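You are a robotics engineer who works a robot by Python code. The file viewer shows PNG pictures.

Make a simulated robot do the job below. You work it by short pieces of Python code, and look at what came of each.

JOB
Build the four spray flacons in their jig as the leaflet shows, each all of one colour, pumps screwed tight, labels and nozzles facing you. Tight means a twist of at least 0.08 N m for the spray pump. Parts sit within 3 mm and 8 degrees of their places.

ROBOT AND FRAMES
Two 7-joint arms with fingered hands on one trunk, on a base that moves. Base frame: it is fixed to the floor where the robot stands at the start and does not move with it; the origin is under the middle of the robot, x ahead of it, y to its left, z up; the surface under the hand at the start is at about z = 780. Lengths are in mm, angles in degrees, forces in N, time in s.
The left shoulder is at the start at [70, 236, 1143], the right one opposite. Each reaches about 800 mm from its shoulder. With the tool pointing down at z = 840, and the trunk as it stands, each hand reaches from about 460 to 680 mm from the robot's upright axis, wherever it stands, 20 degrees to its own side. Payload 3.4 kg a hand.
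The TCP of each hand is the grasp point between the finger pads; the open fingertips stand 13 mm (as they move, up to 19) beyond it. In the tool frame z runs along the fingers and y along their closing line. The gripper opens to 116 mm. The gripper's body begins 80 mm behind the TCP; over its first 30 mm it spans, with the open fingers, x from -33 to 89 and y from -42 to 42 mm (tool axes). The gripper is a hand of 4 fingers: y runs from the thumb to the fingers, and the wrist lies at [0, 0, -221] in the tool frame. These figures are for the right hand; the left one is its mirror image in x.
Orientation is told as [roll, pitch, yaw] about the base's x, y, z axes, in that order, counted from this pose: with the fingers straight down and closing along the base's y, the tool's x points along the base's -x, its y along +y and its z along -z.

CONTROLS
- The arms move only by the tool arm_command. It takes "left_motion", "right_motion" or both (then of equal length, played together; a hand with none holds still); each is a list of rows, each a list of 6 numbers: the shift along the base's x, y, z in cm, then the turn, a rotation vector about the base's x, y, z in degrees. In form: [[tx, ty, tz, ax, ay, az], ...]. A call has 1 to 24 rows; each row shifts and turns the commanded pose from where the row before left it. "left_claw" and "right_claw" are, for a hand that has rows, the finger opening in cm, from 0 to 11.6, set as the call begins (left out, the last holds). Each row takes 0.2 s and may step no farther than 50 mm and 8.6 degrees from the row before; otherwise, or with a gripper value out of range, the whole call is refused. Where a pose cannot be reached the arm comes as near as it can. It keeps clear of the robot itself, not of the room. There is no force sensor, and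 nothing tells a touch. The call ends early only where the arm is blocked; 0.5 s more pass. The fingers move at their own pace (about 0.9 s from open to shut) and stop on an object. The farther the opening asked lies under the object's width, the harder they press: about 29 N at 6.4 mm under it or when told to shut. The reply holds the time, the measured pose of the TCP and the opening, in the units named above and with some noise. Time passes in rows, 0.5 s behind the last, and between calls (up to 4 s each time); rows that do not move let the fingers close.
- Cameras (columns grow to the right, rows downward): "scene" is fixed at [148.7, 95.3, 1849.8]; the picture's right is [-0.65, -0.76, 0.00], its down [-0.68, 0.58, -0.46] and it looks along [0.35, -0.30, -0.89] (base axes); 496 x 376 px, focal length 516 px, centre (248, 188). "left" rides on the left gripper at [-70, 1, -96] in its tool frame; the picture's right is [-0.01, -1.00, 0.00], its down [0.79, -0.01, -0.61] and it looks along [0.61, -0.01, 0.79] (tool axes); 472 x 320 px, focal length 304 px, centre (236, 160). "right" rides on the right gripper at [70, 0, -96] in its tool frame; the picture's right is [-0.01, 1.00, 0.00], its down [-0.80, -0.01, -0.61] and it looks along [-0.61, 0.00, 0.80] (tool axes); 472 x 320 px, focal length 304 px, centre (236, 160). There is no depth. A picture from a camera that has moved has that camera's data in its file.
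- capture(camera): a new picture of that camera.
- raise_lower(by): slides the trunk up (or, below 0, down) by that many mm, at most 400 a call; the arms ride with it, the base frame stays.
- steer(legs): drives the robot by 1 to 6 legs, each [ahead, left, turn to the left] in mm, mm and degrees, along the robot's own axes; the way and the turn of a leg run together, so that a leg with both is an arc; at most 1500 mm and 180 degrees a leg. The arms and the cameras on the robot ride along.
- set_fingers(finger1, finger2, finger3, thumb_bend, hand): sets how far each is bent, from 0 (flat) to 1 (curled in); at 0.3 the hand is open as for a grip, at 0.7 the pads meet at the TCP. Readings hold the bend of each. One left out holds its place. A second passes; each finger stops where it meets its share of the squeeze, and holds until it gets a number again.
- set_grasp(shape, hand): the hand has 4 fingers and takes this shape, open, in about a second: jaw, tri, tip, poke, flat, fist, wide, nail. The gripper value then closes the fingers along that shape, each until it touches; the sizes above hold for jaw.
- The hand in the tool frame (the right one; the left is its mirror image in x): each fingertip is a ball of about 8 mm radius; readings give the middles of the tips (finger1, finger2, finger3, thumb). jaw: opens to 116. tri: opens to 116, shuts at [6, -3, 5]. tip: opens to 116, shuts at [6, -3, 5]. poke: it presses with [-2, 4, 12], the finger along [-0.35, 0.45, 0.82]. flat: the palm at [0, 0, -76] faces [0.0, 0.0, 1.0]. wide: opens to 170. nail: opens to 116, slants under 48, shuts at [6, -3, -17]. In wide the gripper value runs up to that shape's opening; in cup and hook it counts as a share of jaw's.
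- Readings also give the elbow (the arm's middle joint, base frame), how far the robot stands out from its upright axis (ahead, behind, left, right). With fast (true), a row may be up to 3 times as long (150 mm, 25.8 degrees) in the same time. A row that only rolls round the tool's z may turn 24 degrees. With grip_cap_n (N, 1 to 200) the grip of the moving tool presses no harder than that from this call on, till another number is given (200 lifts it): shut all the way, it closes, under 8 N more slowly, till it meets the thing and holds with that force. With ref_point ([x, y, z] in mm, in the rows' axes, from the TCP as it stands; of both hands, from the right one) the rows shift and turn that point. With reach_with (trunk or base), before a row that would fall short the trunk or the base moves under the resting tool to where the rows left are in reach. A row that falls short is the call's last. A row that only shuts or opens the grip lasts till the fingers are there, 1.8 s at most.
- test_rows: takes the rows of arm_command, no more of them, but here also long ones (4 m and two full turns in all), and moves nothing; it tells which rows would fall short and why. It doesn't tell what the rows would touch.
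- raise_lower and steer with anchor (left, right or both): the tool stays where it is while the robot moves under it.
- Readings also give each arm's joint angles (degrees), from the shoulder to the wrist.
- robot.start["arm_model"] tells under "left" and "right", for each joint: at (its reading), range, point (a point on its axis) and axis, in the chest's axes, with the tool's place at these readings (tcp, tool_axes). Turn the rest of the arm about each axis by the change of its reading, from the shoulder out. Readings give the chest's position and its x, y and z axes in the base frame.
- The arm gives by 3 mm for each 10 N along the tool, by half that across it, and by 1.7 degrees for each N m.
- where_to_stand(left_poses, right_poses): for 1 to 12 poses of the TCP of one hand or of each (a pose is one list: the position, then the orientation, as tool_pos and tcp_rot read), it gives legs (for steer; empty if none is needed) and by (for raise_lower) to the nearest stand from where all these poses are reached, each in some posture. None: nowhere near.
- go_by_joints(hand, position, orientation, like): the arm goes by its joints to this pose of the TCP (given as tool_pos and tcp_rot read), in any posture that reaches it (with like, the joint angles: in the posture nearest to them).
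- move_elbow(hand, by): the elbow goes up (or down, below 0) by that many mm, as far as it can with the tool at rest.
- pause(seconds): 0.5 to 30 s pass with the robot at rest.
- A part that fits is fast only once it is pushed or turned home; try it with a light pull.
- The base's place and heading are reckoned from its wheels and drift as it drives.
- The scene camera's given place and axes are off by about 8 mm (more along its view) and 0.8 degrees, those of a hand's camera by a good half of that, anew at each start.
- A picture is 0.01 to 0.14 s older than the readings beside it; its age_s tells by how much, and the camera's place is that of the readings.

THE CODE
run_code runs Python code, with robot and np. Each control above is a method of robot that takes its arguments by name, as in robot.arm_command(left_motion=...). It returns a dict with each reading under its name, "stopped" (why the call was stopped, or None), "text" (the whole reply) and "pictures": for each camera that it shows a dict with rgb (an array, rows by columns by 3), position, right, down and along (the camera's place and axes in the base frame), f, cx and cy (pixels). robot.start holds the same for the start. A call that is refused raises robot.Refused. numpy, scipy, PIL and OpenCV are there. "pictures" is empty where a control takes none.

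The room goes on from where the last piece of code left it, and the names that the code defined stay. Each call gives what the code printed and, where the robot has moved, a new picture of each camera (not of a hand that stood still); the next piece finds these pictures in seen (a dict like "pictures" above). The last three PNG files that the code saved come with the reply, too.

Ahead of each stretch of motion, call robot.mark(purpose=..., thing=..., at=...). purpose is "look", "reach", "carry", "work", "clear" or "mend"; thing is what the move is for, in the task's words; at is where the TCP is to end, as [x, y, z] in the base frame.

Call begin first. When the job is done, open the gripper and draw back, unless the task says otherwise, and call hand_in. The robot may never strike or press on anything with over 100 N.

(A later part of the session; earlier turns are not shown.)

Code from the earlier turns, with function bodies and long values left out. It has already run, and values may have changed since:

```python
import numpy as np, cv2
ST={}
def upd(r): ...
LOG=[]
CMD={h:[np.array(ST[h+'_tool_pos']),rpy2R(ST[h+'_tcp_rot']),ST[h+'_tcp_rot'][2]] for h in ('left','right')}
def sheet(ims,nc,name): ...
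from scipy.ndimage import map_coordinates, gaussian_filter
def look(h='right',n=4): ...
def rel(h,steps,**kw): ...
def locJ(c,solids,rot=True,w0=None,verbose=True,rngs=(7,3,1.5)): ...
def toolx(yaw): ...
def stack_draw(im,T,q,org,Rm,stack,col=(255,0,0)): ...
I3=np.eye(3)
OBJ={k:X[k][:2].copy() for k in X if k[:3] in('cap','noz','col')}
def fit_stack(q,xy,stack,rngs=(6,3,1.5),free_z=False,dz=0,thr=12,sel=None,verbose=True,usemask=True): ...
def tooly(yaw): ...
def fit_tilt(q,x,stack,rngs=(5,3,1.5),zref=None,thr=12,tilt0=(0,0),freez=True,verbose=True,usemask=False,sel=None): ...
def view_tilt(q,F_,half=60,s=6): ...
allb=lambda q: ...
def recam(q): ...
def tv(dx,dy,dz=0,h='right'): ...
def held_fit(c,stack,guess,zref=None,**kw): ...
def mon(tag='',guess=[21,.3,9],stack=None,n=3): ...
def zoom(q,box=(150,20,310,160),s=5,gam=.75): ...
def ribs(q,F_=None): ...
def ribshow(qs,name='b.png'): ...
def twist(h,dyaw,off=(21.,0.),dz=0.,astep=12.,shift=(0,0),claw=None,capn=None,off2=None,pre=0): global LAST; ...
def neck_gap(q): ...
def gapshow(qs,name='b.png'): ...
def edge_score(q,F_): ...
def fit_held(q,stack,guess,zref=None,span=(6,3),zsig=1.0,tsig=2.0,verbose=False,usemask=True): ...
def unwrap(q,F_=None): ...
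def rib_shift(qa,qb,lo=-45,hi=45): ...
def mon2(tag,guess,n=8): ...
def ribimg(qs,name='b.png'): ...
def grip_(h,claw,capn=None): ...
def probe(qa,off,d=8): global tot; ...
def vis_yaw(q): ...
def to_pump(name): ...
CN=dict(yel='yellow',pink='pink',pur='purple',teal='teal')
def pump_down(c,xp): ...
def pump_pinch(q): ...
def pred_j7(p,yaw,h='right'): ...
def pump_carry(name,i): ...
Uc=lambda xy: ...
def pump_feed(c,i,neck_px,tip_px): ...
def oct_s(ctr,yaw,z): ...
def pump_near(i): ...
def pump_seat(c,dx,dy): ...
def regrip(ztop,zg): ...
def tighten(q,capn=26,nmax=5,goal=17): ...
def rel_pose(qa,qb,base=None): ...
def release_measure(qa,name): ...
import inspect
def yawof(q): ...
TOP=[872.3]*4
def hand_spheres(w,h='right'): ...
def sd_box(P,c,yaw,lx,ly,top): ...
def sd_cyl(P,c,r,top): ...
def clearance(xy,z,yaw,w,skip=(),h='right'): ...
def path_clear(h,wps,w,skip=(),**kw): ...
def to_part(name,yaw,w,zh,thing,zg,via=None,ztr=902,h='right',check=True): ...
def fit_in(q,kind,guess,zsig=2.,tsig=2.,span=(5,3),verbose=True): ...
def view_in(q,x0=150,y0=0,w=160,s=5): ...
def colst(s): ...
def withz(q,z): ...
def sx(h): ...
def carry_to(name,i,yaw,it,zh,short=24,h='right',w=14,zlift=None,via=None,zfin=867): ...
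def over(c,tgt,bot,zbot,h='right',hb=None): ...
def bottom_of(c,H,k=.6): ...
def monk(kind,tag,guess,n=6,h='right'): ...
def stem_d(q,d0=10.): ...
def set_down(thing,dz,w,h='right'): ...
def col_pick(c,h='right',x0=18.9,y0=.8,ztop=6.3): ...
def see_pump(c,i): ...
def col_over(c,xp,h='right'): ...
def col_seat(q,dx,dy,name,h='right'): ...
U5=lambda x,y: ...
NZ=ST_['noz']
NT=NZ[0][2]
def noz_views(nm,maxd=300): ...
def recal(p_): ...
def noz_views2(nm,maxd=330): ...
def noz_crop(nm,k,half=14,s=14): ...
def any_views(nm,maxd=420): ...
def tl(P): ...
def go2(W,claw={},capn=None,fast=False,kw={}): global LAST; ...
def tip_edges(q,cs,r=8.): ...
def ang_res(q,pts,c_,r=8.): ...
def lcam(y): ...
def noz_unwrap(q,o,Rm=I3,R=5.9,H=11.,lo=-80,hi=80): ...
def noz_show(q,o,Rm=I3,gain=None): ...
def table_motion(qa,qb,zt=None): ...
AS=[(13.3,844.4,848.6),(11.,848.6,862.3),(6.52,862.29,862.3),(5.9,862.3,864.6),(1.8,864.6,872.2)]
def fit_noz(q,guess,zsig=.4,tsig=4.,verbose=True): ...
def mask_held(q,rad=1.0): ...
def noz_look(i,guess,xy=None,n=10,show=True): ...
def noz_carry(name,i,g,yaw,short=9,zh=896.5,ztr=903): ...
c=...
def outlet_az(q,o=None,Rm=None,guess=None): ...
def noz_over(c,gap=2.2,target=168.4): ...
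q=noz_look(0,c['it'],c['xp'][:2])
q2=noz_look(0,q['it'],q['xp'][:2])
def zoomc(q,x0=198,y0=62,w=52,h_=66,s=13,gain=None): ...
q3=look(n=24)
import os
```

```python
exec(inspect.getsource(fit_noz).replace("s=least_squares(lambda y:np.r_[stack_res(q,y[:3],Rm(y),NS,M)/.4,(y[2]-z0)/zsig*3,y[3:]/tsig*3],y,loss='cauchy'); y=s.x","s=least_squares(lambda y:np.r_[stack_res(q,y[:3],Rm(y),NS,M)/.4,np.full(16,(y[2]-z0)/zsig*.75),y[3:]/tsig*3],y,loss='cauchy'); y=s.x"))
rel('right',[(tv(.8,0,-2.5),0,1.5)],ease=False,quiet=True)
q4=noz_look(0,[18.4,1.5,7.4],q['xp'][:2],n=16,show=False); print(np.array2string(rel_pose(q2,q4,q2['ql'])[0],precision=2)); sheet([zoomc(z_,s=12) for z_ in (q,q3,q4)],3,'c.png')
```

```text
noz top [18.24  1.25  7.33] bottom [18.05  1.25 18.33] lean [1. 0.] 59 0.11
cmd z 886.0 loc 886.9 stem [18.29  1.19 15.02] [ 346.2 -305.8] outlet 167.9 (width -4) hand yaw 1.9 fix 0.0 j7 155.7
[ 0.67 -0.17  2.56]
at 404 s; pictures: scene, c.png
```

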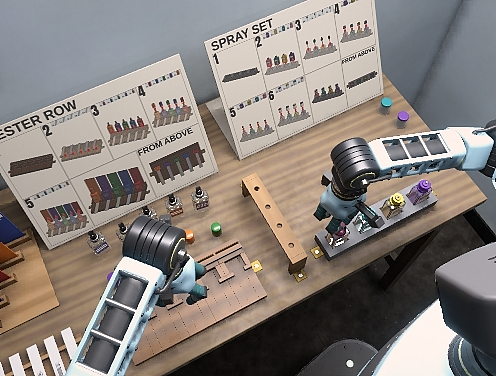

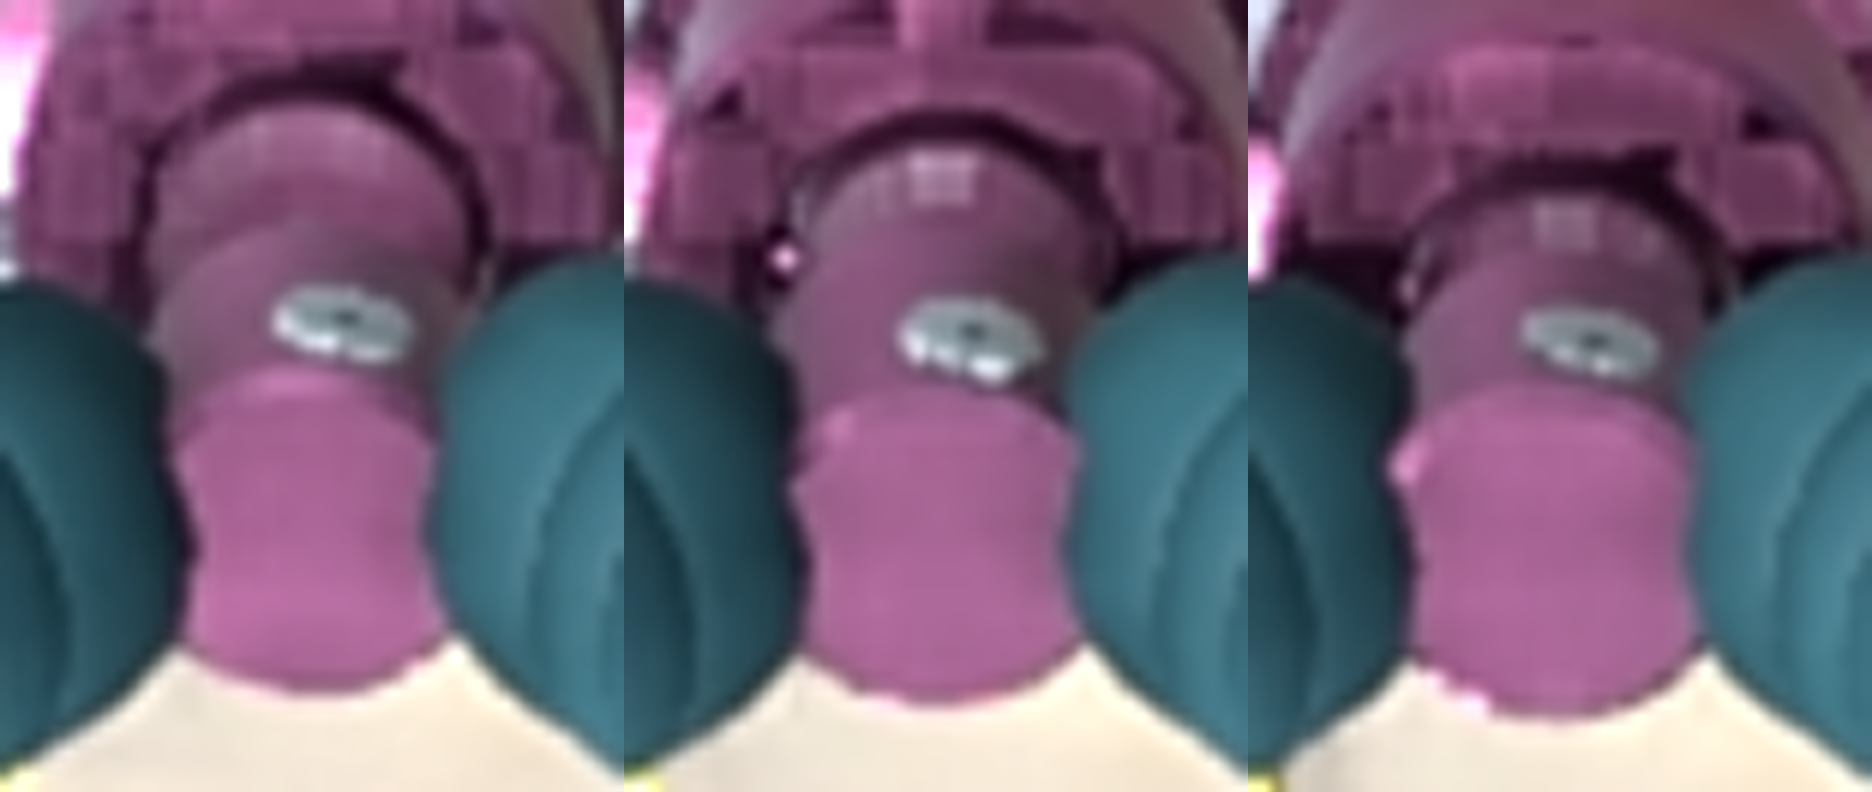

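```python
robot.mark(purpose='work',thing='pink nozzle',at=[float(v) for v in CMD['right'][0]+[0,0,-6]])
rel('right',[(tv(0,0,-6),0,2.5)],ease=False,quiet=True,claw=0,capn=14)
q5=noz_look(0,[18.3,1.3,6.4],q['xp'][:2],n=16,show=False); print(np.array2string(rel_pose(q4,q5,q4['ql'])[0],precision=2)); sheet([zoomc(z_,s=12) for z_ in (q4,q5)],3,'c.png'); print(ST['right_fingertips'])
```

```text
noz top [18.36  0.81  6.27] bottom [18.45  0.45 17.27] lean [-0.5  1.9] 61 0.23
cmd z 880.0 loc 883.0 stem [18.4   0.9  10.06] [ 345.7 -305.9] outlet 164.8 (width -4) hand yaw 1.9 fix 0.0 j7 155.5
[0.11 0.19 4.08]
[[18.8, 11.9, 4.6], [-18.9, 4.8, 3.2], [-18.4, -4.9, 3.5], [17.4, -10.1, 4.2]]
at 405 s; pictures: scene, right, c.png
```

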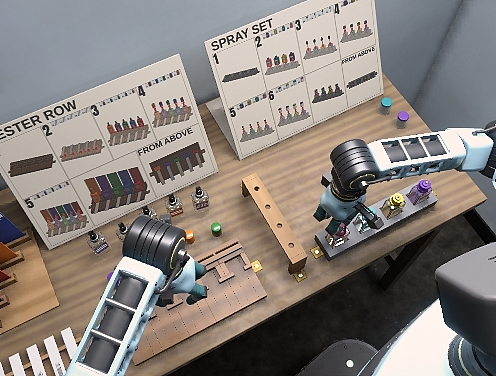

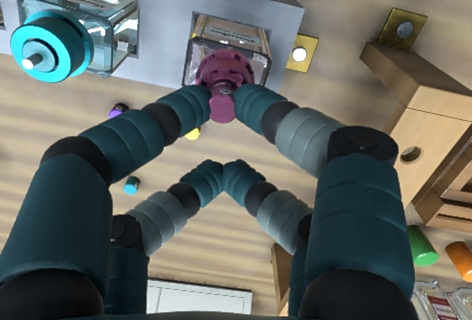

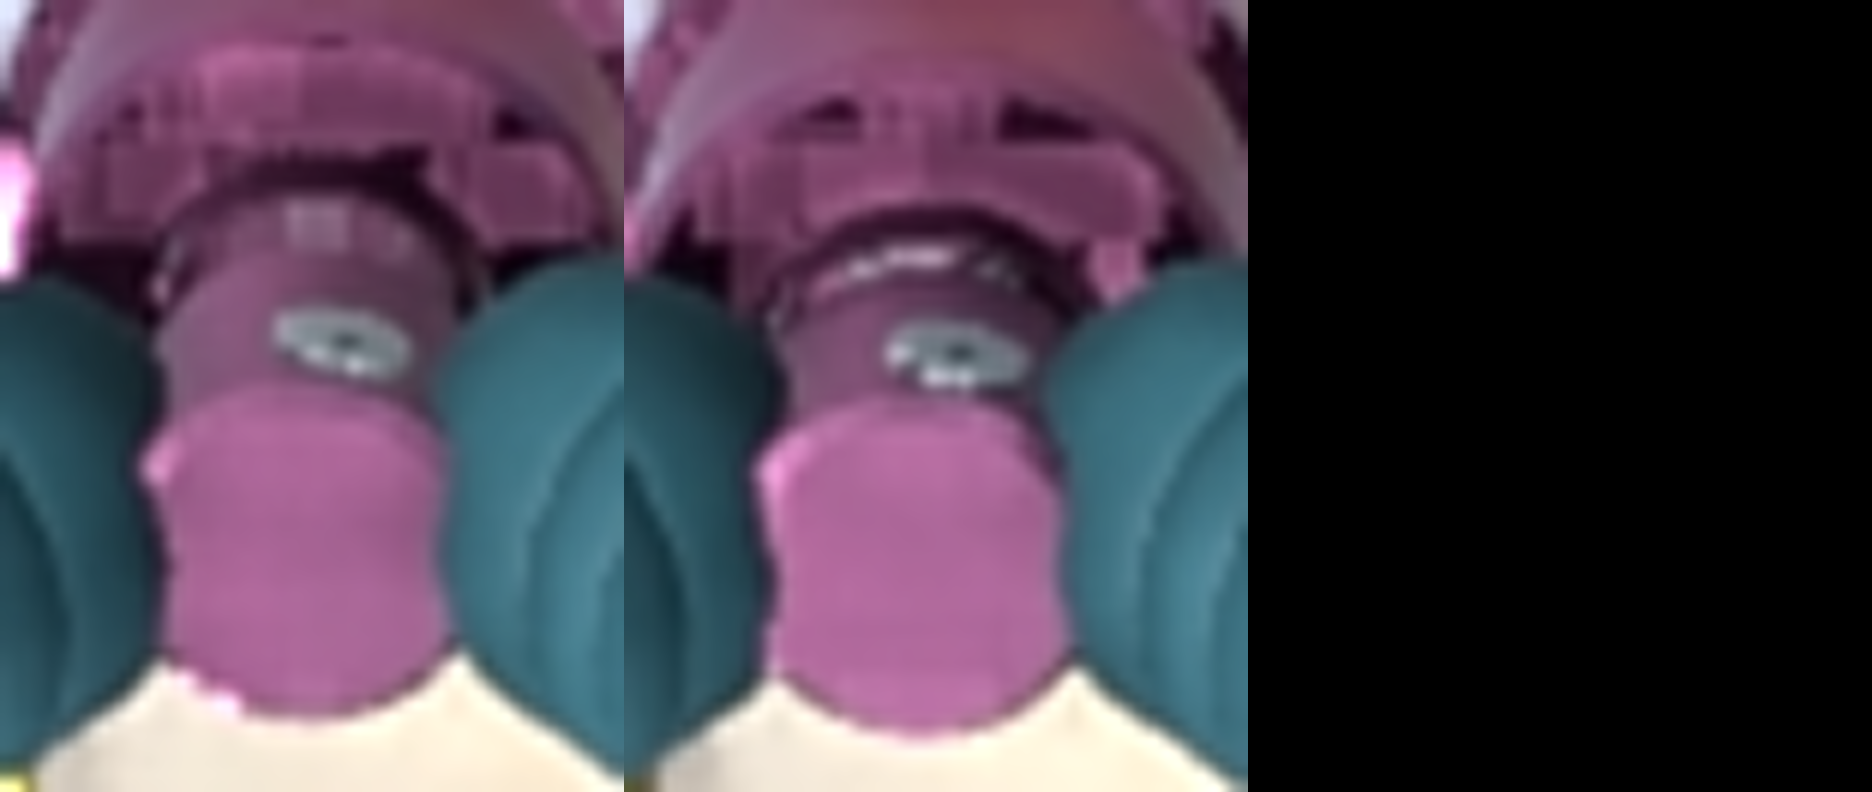

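```python
rel('right',[(tv(0,0,-2.5),0,2.5)],ease=False,quiet=True)
q6=noz_look(0,[18.3,1.,5.5],q['xp'][:2],n=16,show=False); print(np.array2string(rel_pose(q5,q6,q5['ql'])[0],precision=2))
load=q6['ql']['t'][2]-CMD['right'][0][2]
rel('right',[(tv(0,0,load+2+3.5),0,4)],ease=False,quiet=True,claw=0,capn=11)
q7=noz_look(0,[18.3,1.,7],q['xp'][:2],n=16,show=False); print(np.array2string(rel_pose(q6,q7,q6['ql'])[0],precision=2))
sheet([zoomc(z_,s=12) for z_ in (q5,q6,q7)],3,'c.png'); sheet([noz_show(q7,*q7['F'][:2])],1,'b.png')
```

```text
noz top [18.66  0.85  5.39] bottom [18.93  0.85 16.39] lean [-1.4  0. ] 60 0.15
cmd z 877.5 loc 882.1 stem [18.56  0.83  9.19] [ 345.9 -306.1] outlet 169.0 (width -3) hand yaw 1.9 fix 0.0 j7 155.4
[-0.15 -0.03  0.78]
noz top [18.89  0.53  6.94] bottom [19.26  0.24 17.93] lean [-1.9  1.5] 60 0.15
cmd z 887.6 loc 886.4 stem [17.72  0.61 14.54] [ 346.2 -306.3] outlet 166.5 (width -3) hand yaw 1.9 fix 0.0 j7 155.9
[ 0.45 -0.02 -4.05]
at 406 s; pictures: scene, right, c.png, b.png
```

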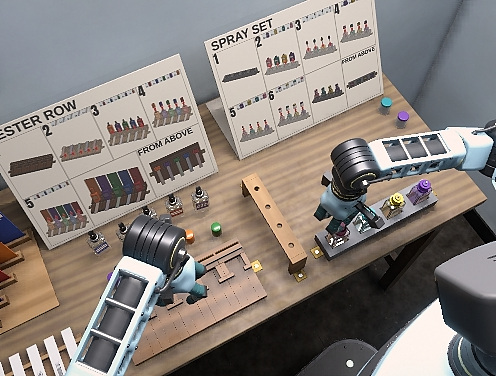

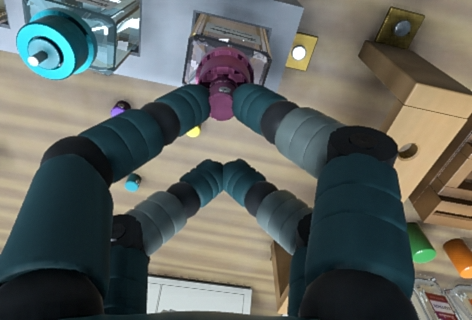

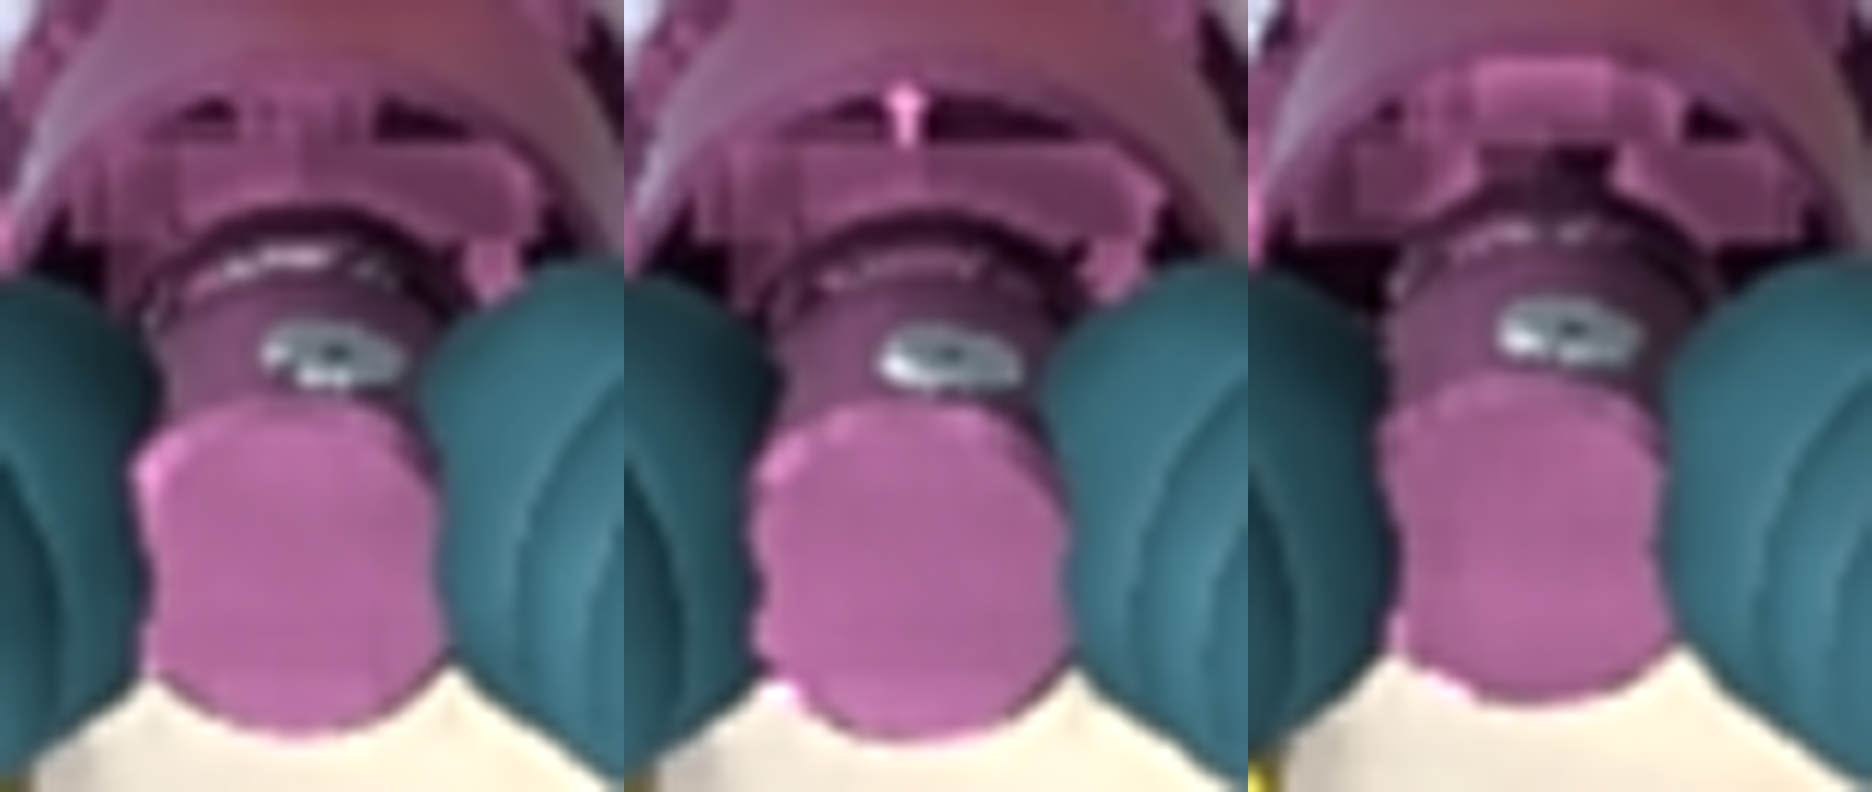

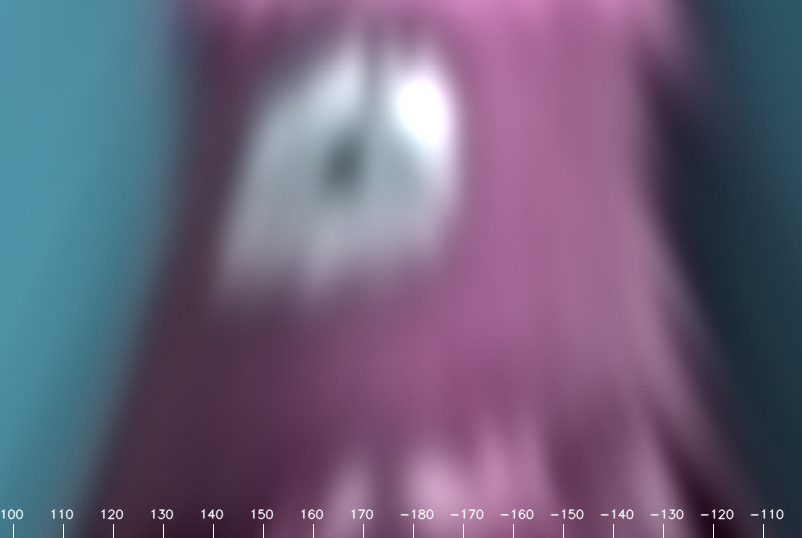

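```python
def noz_release(name,i,q,dz):
    set_down(CN[name]+' nozzle',dz,22); TOP[i]=877.5
    r=look(n=10); ql=locJ(r,allb,rngs=(4,2.5,1.5),verbose=False); r['ql']=ql
    FS=AS[:4]+[(5.9,866.2,877.2)]; zt=(ql['t'][2]*2+CMD['right'][0][2]+ST['right_tool_pos'][2])/4; qz=withz(ql,zt)
    xp=fit_stack(qz,q['xp'][:2],FS,rngs=(3,1.5,1.2),thr=6,verbose=False); xn=fit_stack(qz,xp[:2],FS[4:],rngs=(2,1.2),thr=5,verbose=False)
    print('released',xp[:2],xn[:2],'outlet',outlet_az(qz,np.r_[xn[:2],877.2],I3))
    im,T=view_in(r,x0=165,y0=25,w=120,s=7); stack_draw(im,T,qz,xp,I3,FS); return r,im
r,im0=noz_release('pink',0,q7,-2.4); sheet([im0],1,'b.png')
print(pred_j7([*(OBJ['noz_pur']-18.8*toolx(-19)),795],-19),[ (y,min(clearance(OBJ['noz_pur']-18.8*toolx(y),795,y,w_,('noz_pur',)) for w_ in (22,6,-5))) for y in (-22,-19,-16)])
c,xp=to_part('noz_pur',-19,22,826,'purple nozzle',795.,ztr=908); print(outlet_az(c,np.r_[xp[:2],NT],I3))
```

```text
released [ 345.7 -305.7] [ 345.6 -305.7] outlet (np.float64(168.23831356516507), np.float64(-3.5))
152.95793559849932 [(-22, (np.float64(5.688638039954498), 'cap_pink')), (-19, (np.float64(4.166714286147451), 'cap_pink')), (-16, (np.float64(2.6070393298394787), 'cap_pink'))]
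clear (np.float64(2.4), 'p0', array([ 364., -308.,  889.,    2.]))
[418.2, -390.6, 825.5] [ 417.9 -392.7  826. ] [38.5, 55.3, -54.7, 112.5, -118.5, 91.0, 157.3] [193.2, -601.8, 1057.4]
fit [ 400.1  -384.86    0.  ] 72 0.25 in tool [17.99 -0.85 40.09]
(np.float64(162.29149752363827), np.float64(-3.4000000000000004))
at 410 s; pictures: scene, right, b.png, a.png
```

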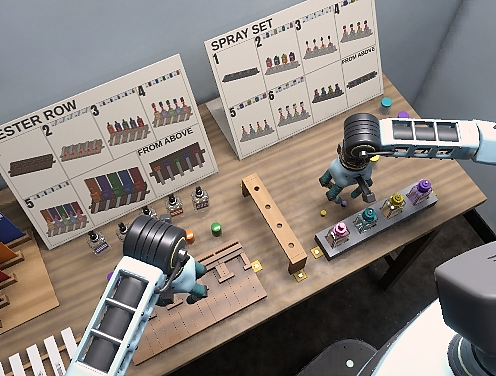

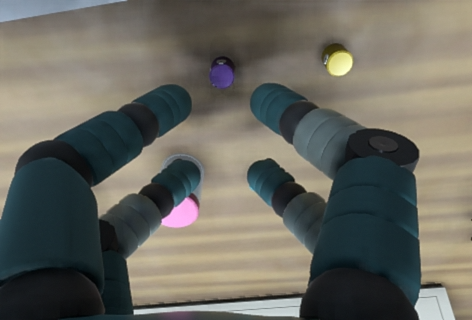

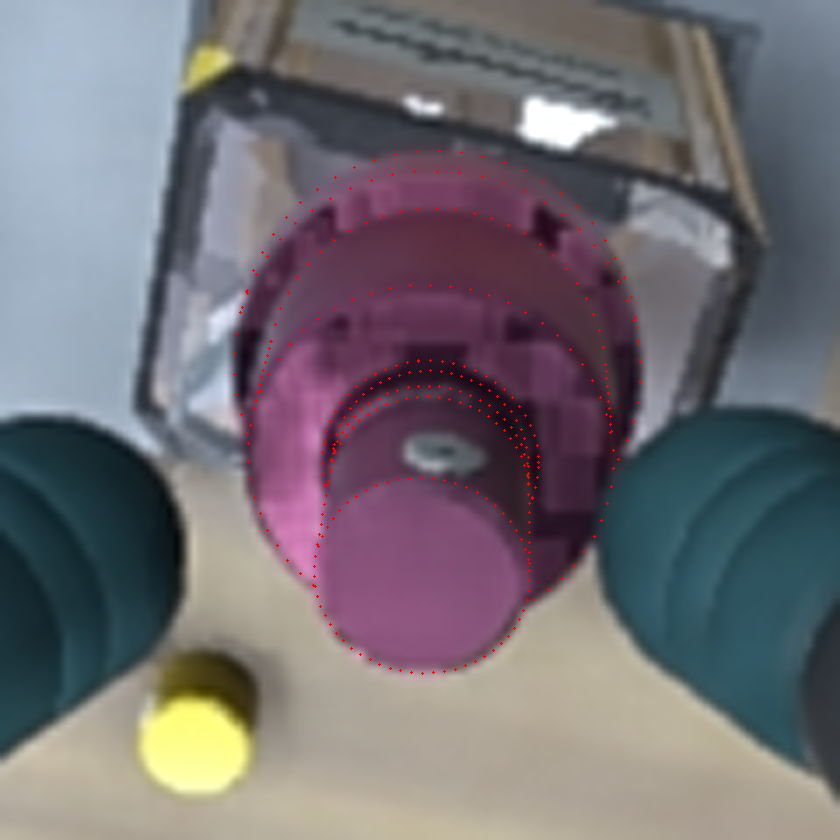

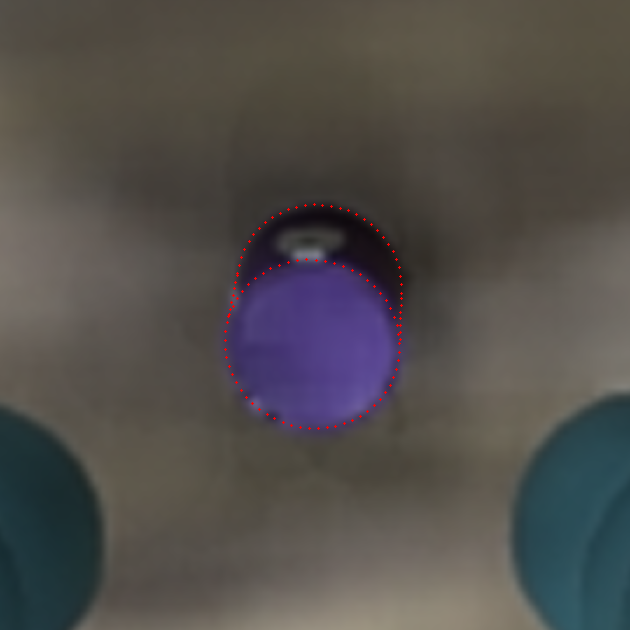

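```python
def noz_pick(c,xp,x0=18.9,y0=.7,ztcp=795.0):
    zt=(c['t'][2]+ST['right_tool_pos'][2]+CMD['right'][0][2])/3; cz=withz(c,zt); x=fit_stack(cz,xp[:2],NZ,rngs=(2,1.2),thr=5,verbose=False)
    it=cz['Rt'].T@(np.r_[x[:2],NT]-cz['t']); dz=ztcp-zt
    rel('right',[(tv(it[0]-x0,it[1]-y0,-6),0,10),(tv(0,0,dz+12),0,13),(tv(0,0,-6),0,6)],rad=3,quiet=True,claw=18,ease=False)
    q=look(n=10); zt=(q['t'][2]+ST['right_tool_pos'][2]+CMD['right'][0][2])/3; it=fit_in(q,'noz',[x0,y0,zt-NT-1.1],zsig=.15,tsig=.3,span=(4,3)); print('z',ST['right_tool_pos'][2],q['t'][2],CMD['right'][0][2])
    e=it-[x0,y0,8.5]
    if abs(e[0])>.7 or abs(e[1])>1.1 or abs(e[2])>1.3: rel('right',[(tv(e[0],e[1],-e[2]*.8),0,5)],quiet=True); print('trim',e)
    grip_('right',0,7); upd(robot.arm_command(right_motion=[[0.]*6])); print(ST['right_fingertips'])
    g=look(n=12); fit_noz(g,[x0-.3*np.sign(x0),y0+.3,8.5]); g['az']=outlet_az(g)[0]; print('outlet',g['az']); return q,g
q,g=noz_pick(c,xp); sheet([view_in(z_,x0=170,y0=45,w=105,s=8)[0] for z_ in (q,g)],2,'c.png')
yaw=CMD['right'][2]+(168.4-g['az']+180)%360-180; print('place yaw',yaw)
if abs(g['it'][0]-18.7)<1.8 and np.abs(g['bot'][:2]-g['it'][:2]).max()<1 and -32<yaw<10: c=noz_carry('noz_pur',3,g,round(yaw),ztr=905)
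```

```text
in tool [20.57  1.01  9.11] lean [-0.  -0.1] world [ 400.5 -384.8  785.9] 68 0.24
z 796.3 795.0568855118436 795.3526402446178
trim [1.7 0.3 0.6]
[[19.6, 12.2, 4.3], [-18.9, 4.7, 4.5], [-19.1, -6.4, 4.7], [17.8, -10.6, 4.1]]
noz top [16.7   0.1   8.55] bottom [16.59  0.11 19.55] lean [ 0.6 -0.1] 62 0.11
outlet -170.5457937829517
place yaw -40.05420621704832
at 414 s; pictures: scene, right, c.png
```

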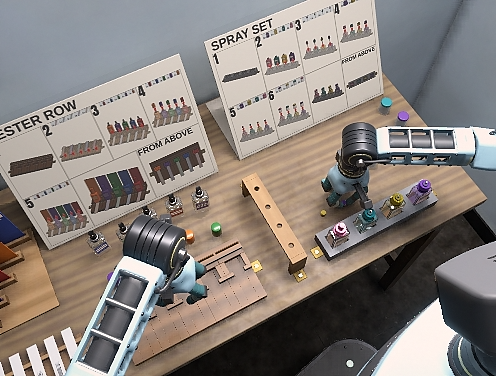

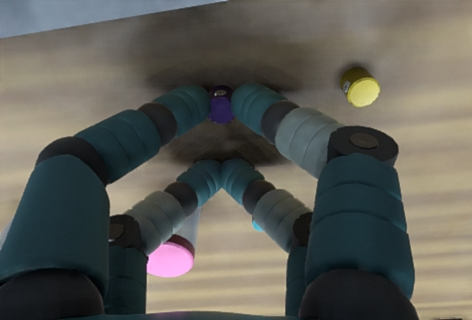

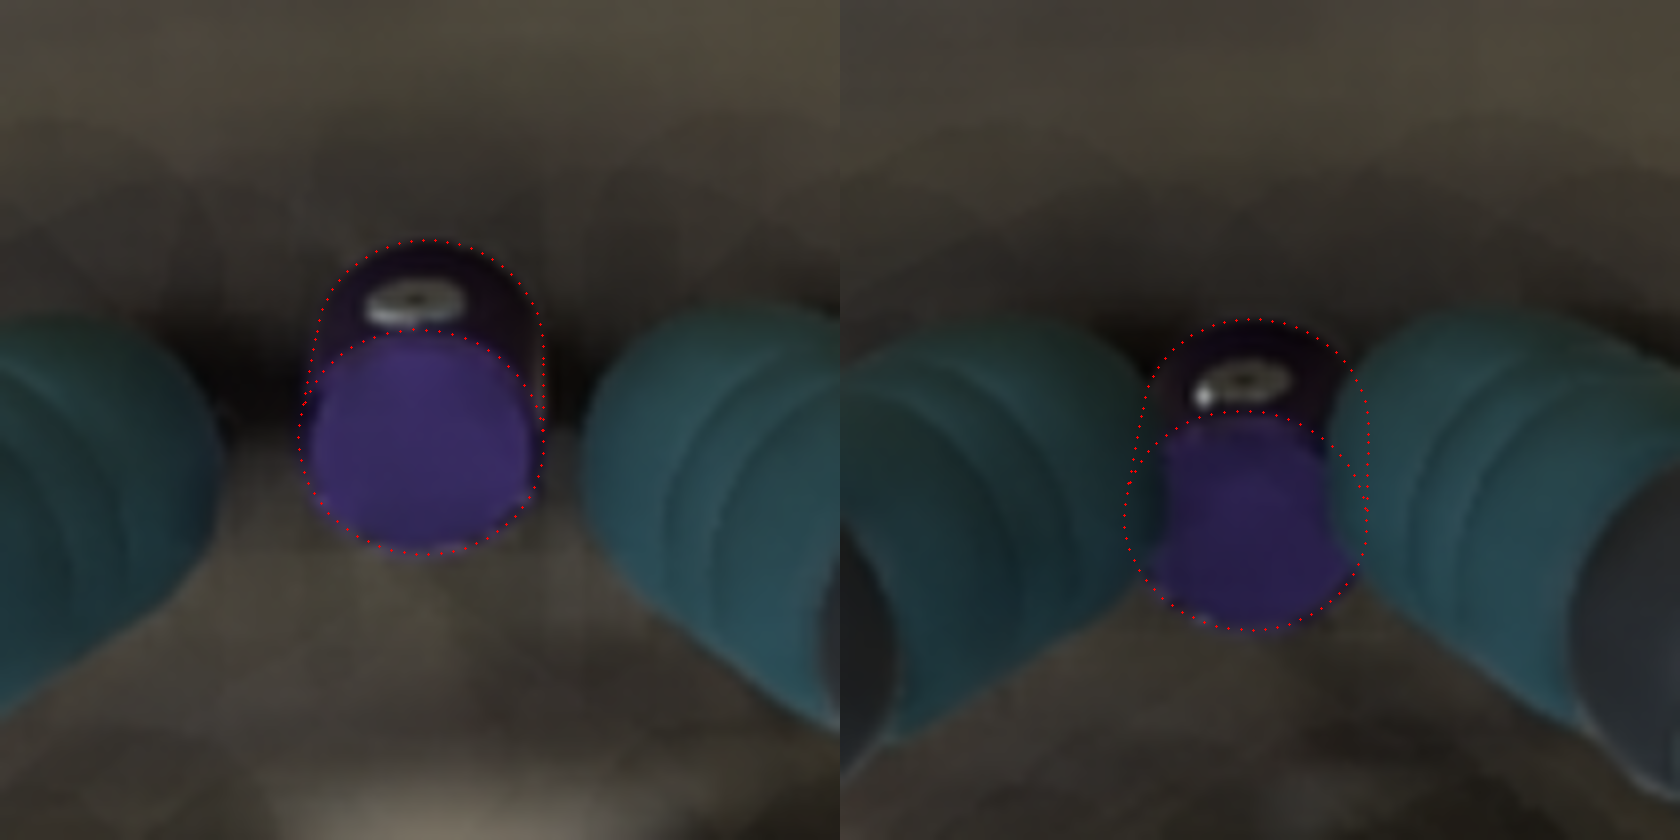

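```python
def outlet_az(q,o=None,Rm=None,guess=None,verbose=False):
    """azimuth of the outlet: a grey disc (less saturated, brighter in its weakest channel than the wall) with a dark hole"""
    if o is None: o,Rm=q['F'][:2]
    im,A,Z=noz_unwrap(q,o,Rm,lo=-70,hi=70); im=np.maximum(im,1); L=np.log(im.min(2)+3)
    disc=gaussian_filter(L,(9,16)); dot=gaussian_filter(L,(7,10))-gaussian_filter(L,(2,3)); sc=disc+2*dot
    sc[(Z>-2.8)|(Z<-5.0)]=-9; sc[:,:30]=-9; sc[:,-30:]=-9
    if guess is not None: sc[:,np.abs((A-guess+180)%360-180)>14]=-9
    j,i=np.unravel_index(np.argmax(sc),sc.shape)
    d2=dot.copy(); d2[np.abs(Z-Z[j])>1]=-9; d2[:,np.abs(A-A[i])>6]=-9; j,i=np.unravel_index(np.argmax(d2),d2.shape)
    return (A[i]+180)%360-180,Z[j]
print([outlet_az(z_) for z_ in (q,g,q4,q7)])
g['az']=outlet_az(g)[0]; yaw=CMD['right'][2]+(168.4-g['az']+180)%360-180; print('place yaw',yaw)
exec(inspect.getsource(noz_carry).replace('capn=11','capn=9'))
if -25<yaw<-5: c=noz_carry('noz_pur',3,g,round(yaw),ztr=905)
```

```text
[(np.float64(162.4365379632298), np.float64(-3.4000000000000004)), (np.float64(160.4542062170483), np.float64(-3.5)), (np.float64(167.87588341027435), np.float64(-3.5)), (np.float64(165.96407857244856), np.float64(-3.3000000000000003))]
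place yaw -11.05420621704829
clear (np.float64(5.4), 'cap_pink', array([ 417., -394.,  796.,  -19.]))
[326.6, -520.5, 895.8] [ 327.7 -521.2  896.5] [30.2, 100.2, -47.5, 130.7, -94.3, 71.5, 136.1] [[19.6, 12.2, 4.3], [-18.6, 4.3, 4.9], [-18.9, -7.3, 5.4], [18.3, -10.4, 4.2]]
noz top [15.59  1.    8.6 ] bottom [15.44  0.83 19.6 ] lean [0.8 0.9] 58 0.12
cmd z 896.5 loc 895.4 stem [24.61 -1.25 23.66] [ 303. -516.] outlet 169.3 (width -3) hand yaw -11.0 fix 0.0 j7 136.1
at 416 s; pictures: scene, right, a.png, b.png
```

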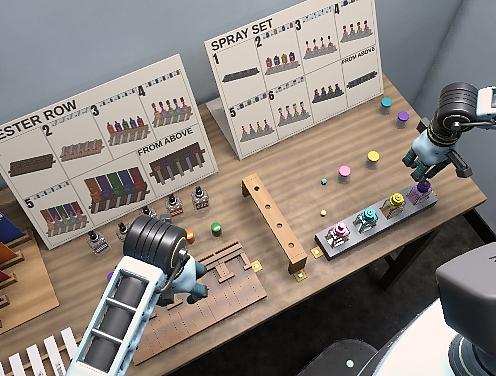

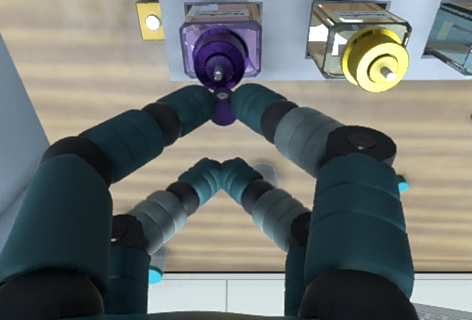

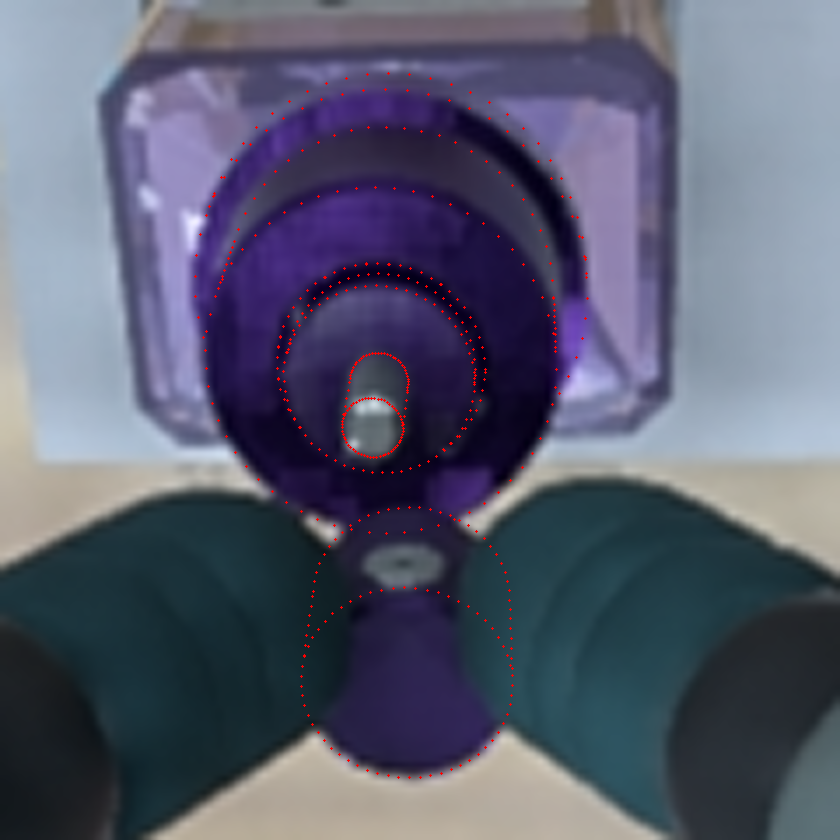

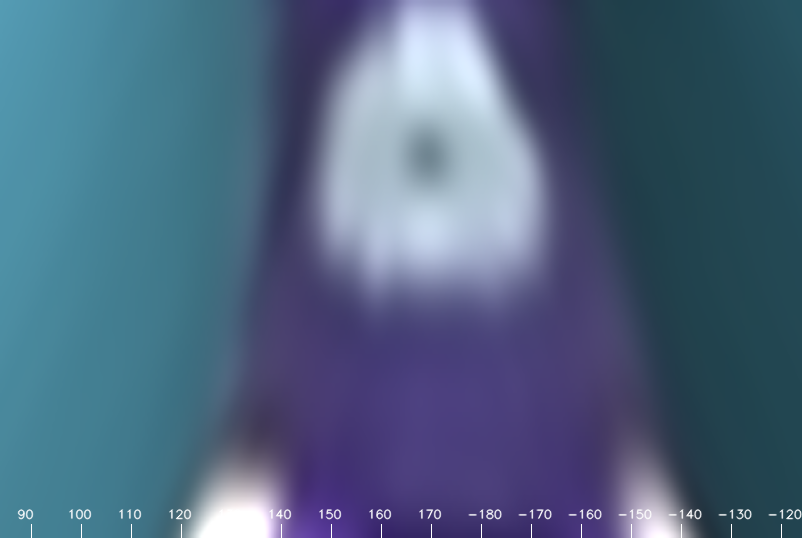

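```python
def noz_enter(c,i):
    noz_over(c); q=noz_look(i,c['it'],c['xp'][:2],show=False)
    e=q['stem']-q['bot']
    if np.abs(e[:2]).max()>1.3:
        rel('right',[(tv(e[0],e[1],0),0,3)],quiet=True); q=noz_look(i,q['it'],q['xp'][:2],show=False); e=q['stem']-q['bot']
    rel('right',[(tv(e[0]+.2,e[1],-.8),0,2),(tv(0,0,-e[2]-2.4),0,2.5)],rad=.3,ease=False,quiet=True)
    q2=noz_look(i,q['it']-[0,0,.8],q['xp'][:2],n=16,show=False); print('gap',e,'sank',np.array2string(rel_pose(q,q2,q['ql'])[0],precision=2))
    return q,q2
q,q2=noz_enter(c,3); sheet([zoomc(z_,s=12,y0=66) for z_ in (c,q,q2)],3,'c.png')
```

```text
move [ 9.2 -2.1  4.1] turn 0
noz top [15.56  1.15  8.6 ] bottom [15.7   0.75 19.6 ] lean [-0.7  2.1] 58 0.01
cmd z 894.6 loc 894.6 stem [14.89  0.56 22.54] [ 303.7 -515.6] outlet 169.4 (width -3) hand yaw -11.0 fix 0.0 j7 136.4
noz top [15.23  0.17  7.8 ] bottom [14.92  0.3  18.8 ] lean [ 1.6 -0.7] 52 0.1
cmd z 888.5 loc 890.2 stem [14.69  0.39 17.79] [ 303.9 -515.6] outlet 170.1 (width -4) hand yaw -11.0 fix 0.0 j7 136.5
gap [-0.8 -0.2  2.9] sank [0.1  0.35 3.93]
at 418 s; pictures: scene, right, c.png
```

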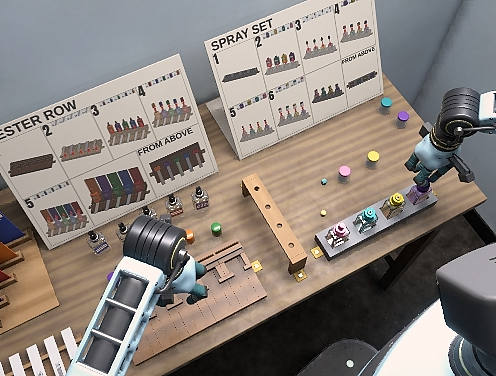

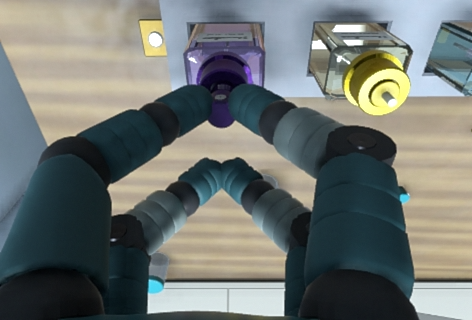

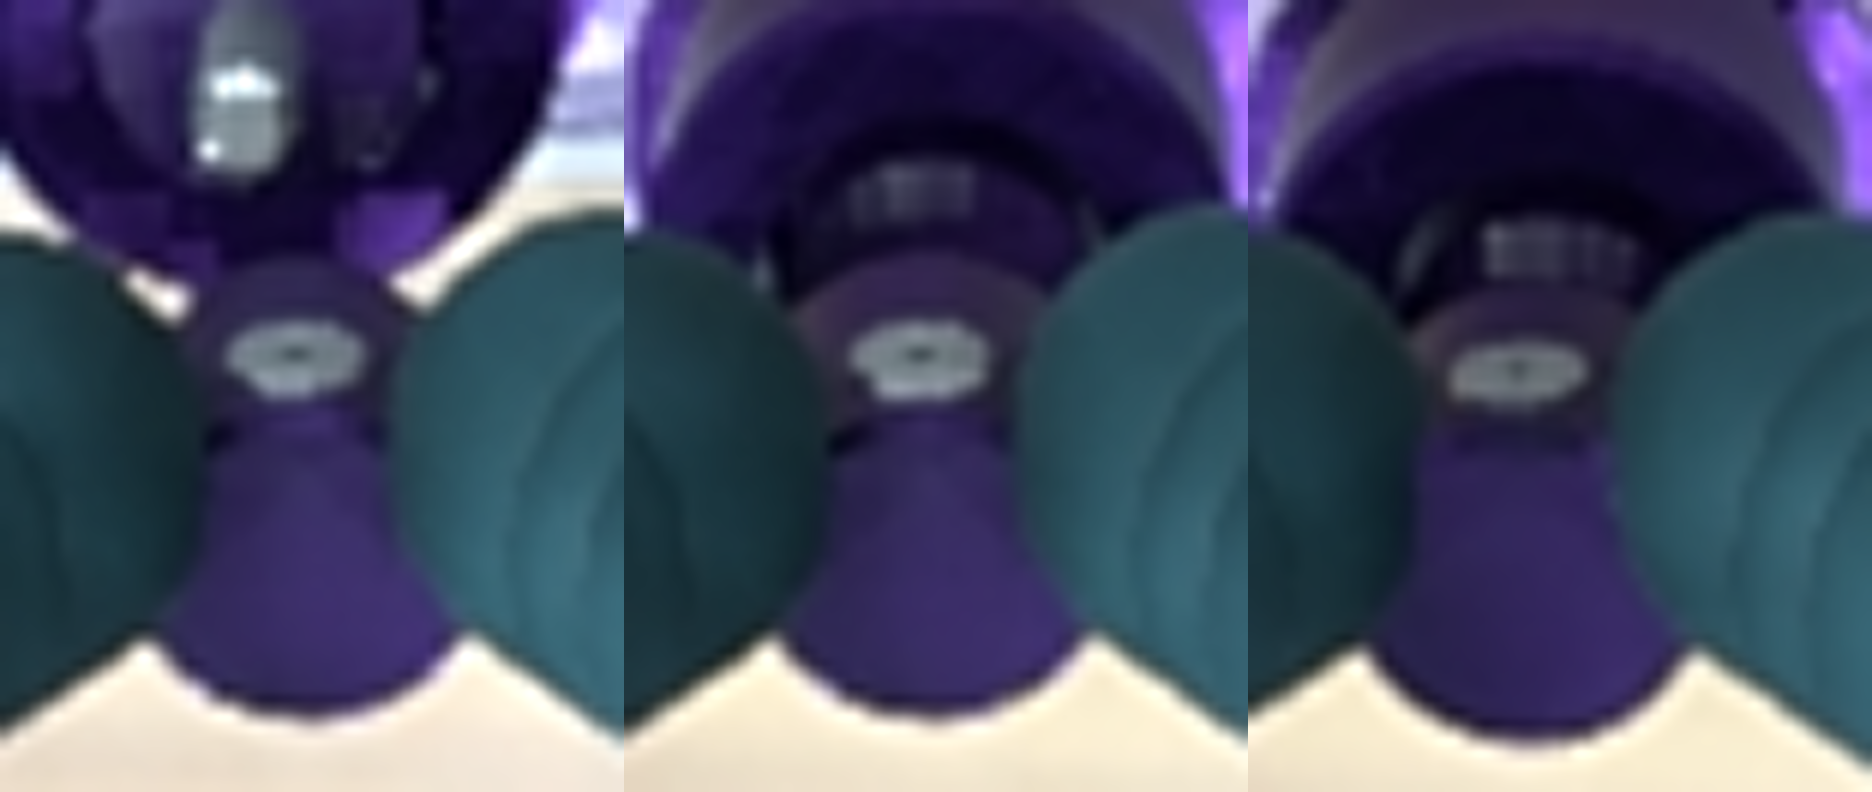

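```python
rel('right',[(tv(-1.0,.2,-.3),0,1.5),(tv(0,0,-1.7),0,2)],ease=False,quiet=True,rad=.1)
q4=noz_look(3,q2['it'],q['xp'][:2],n=16,show=False); print(np.array2string(rel_pose(q2,q4,q2['ql'])[0],precision=2)); sheet([zoomc(z_,s=12,y0=66) for z_ in (q,q2,q4)],3,'c.png')
```

```text
noz top [15.03 -0.05  7.77] bottom [14.86  0.07 18.77] lean [ 0.9 -0.6] 46 0.06
cmd z 886.5 loc 888.4 stem [14.95  0.11 16.13] [ 304.4 -515.6] outlet 169.4 (width -4) hand yaw -11.0 fix 0.0 j7 136.7
[-0.39  0.25  1.39]
at 419 s; pictures: scene, c.png
```

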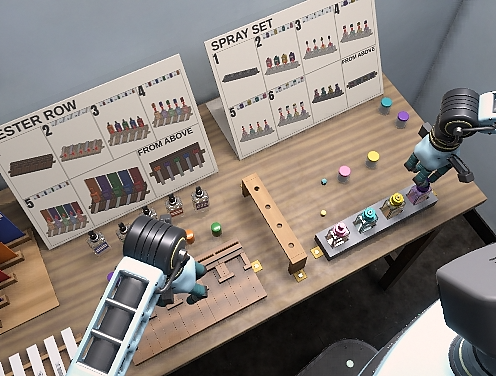

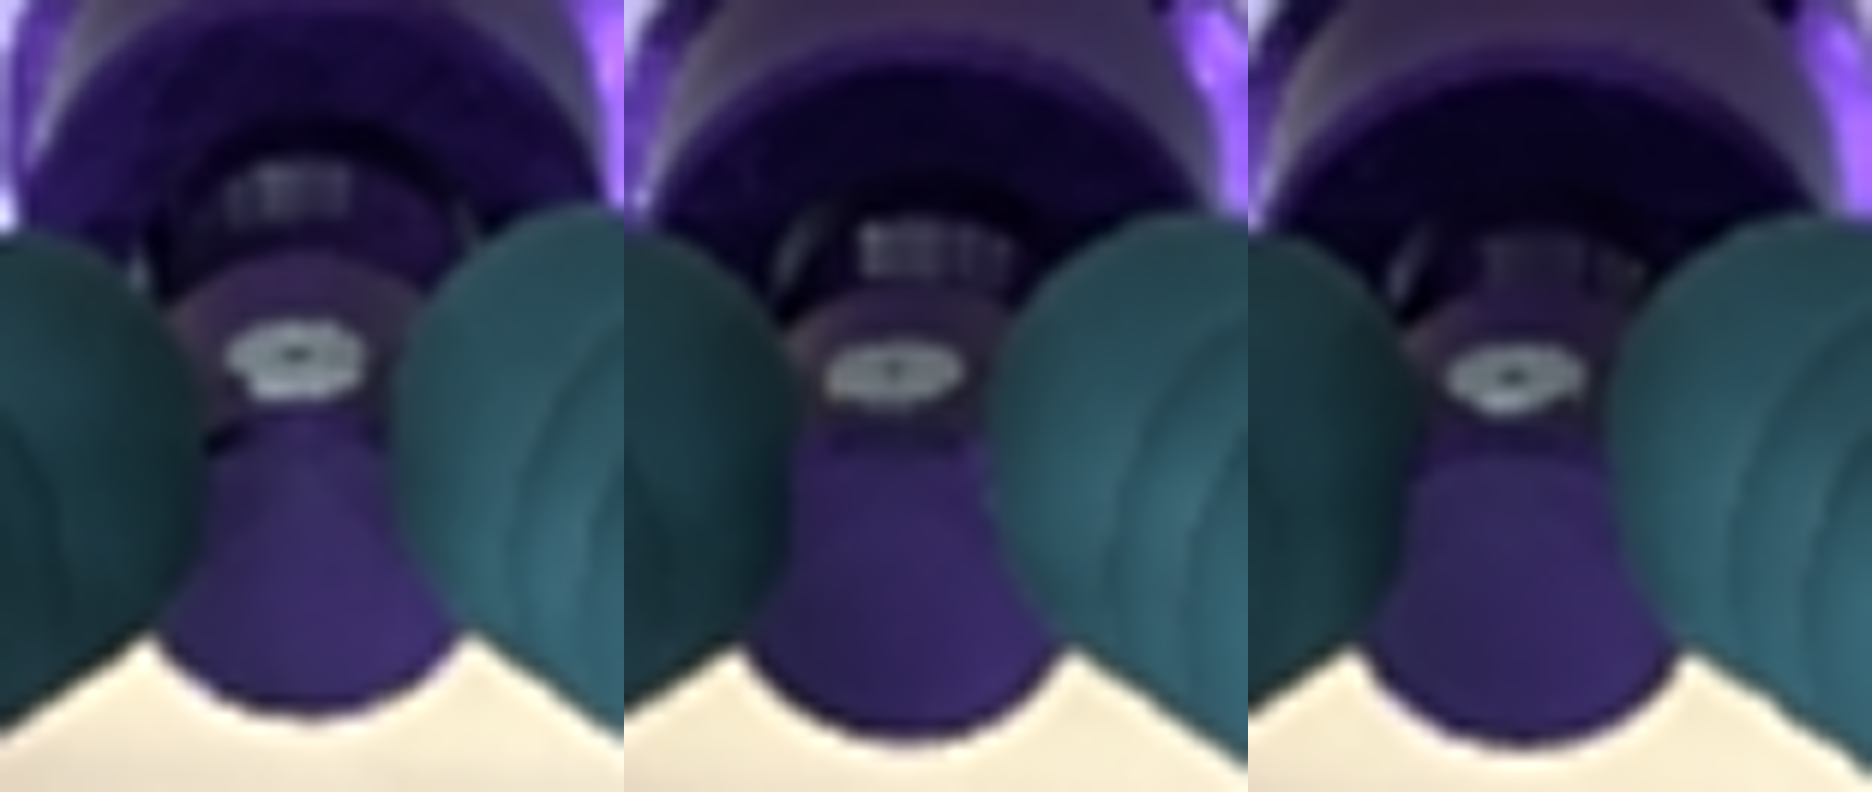

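```python
robot.mark(purpose='work',thing='purple nozzle',at=[float(v) for v in CMD['right'][0]+[0,0,-8]])
rel('right',[(tv(-.6,0,-7),0,2.4)],ease=False,quiet=True,claw=0,capn=11)
q5=noz_look(3,q4['it']-[0,0,1.2],q['xp'][:2],n=16,show=False); print(np.array2string(rel_pose(q4,q5,q4['ql'])[0],precision=2),ST['right_fingertips']); sheet([zoomc(z_,s=12,y0=70) for z_ in (q4,q5)],3,'c.png')
```

```text
noz top [14.77  0.68  6.47] bottom [14.3   0.75 17.46] lean [ 2.5 -0.4] 55 0.15
cmd z 879.5 loc 882.5 stem [14.66  0.57  9.94] [ 304.5 -515.7] outlet 169.3 (width -4) hand yaw -11.0 fix 0.0 j7 136.6
[ 0.07 -0.37  5.81] [[19.0, 11.2, 4.4], [-18.6, 4.3, 4.9], [-18.6, -6.0, 4.7], [18.9, -9.8, 3.2]]
at 420 s; pictures: scene, right, c.png
```

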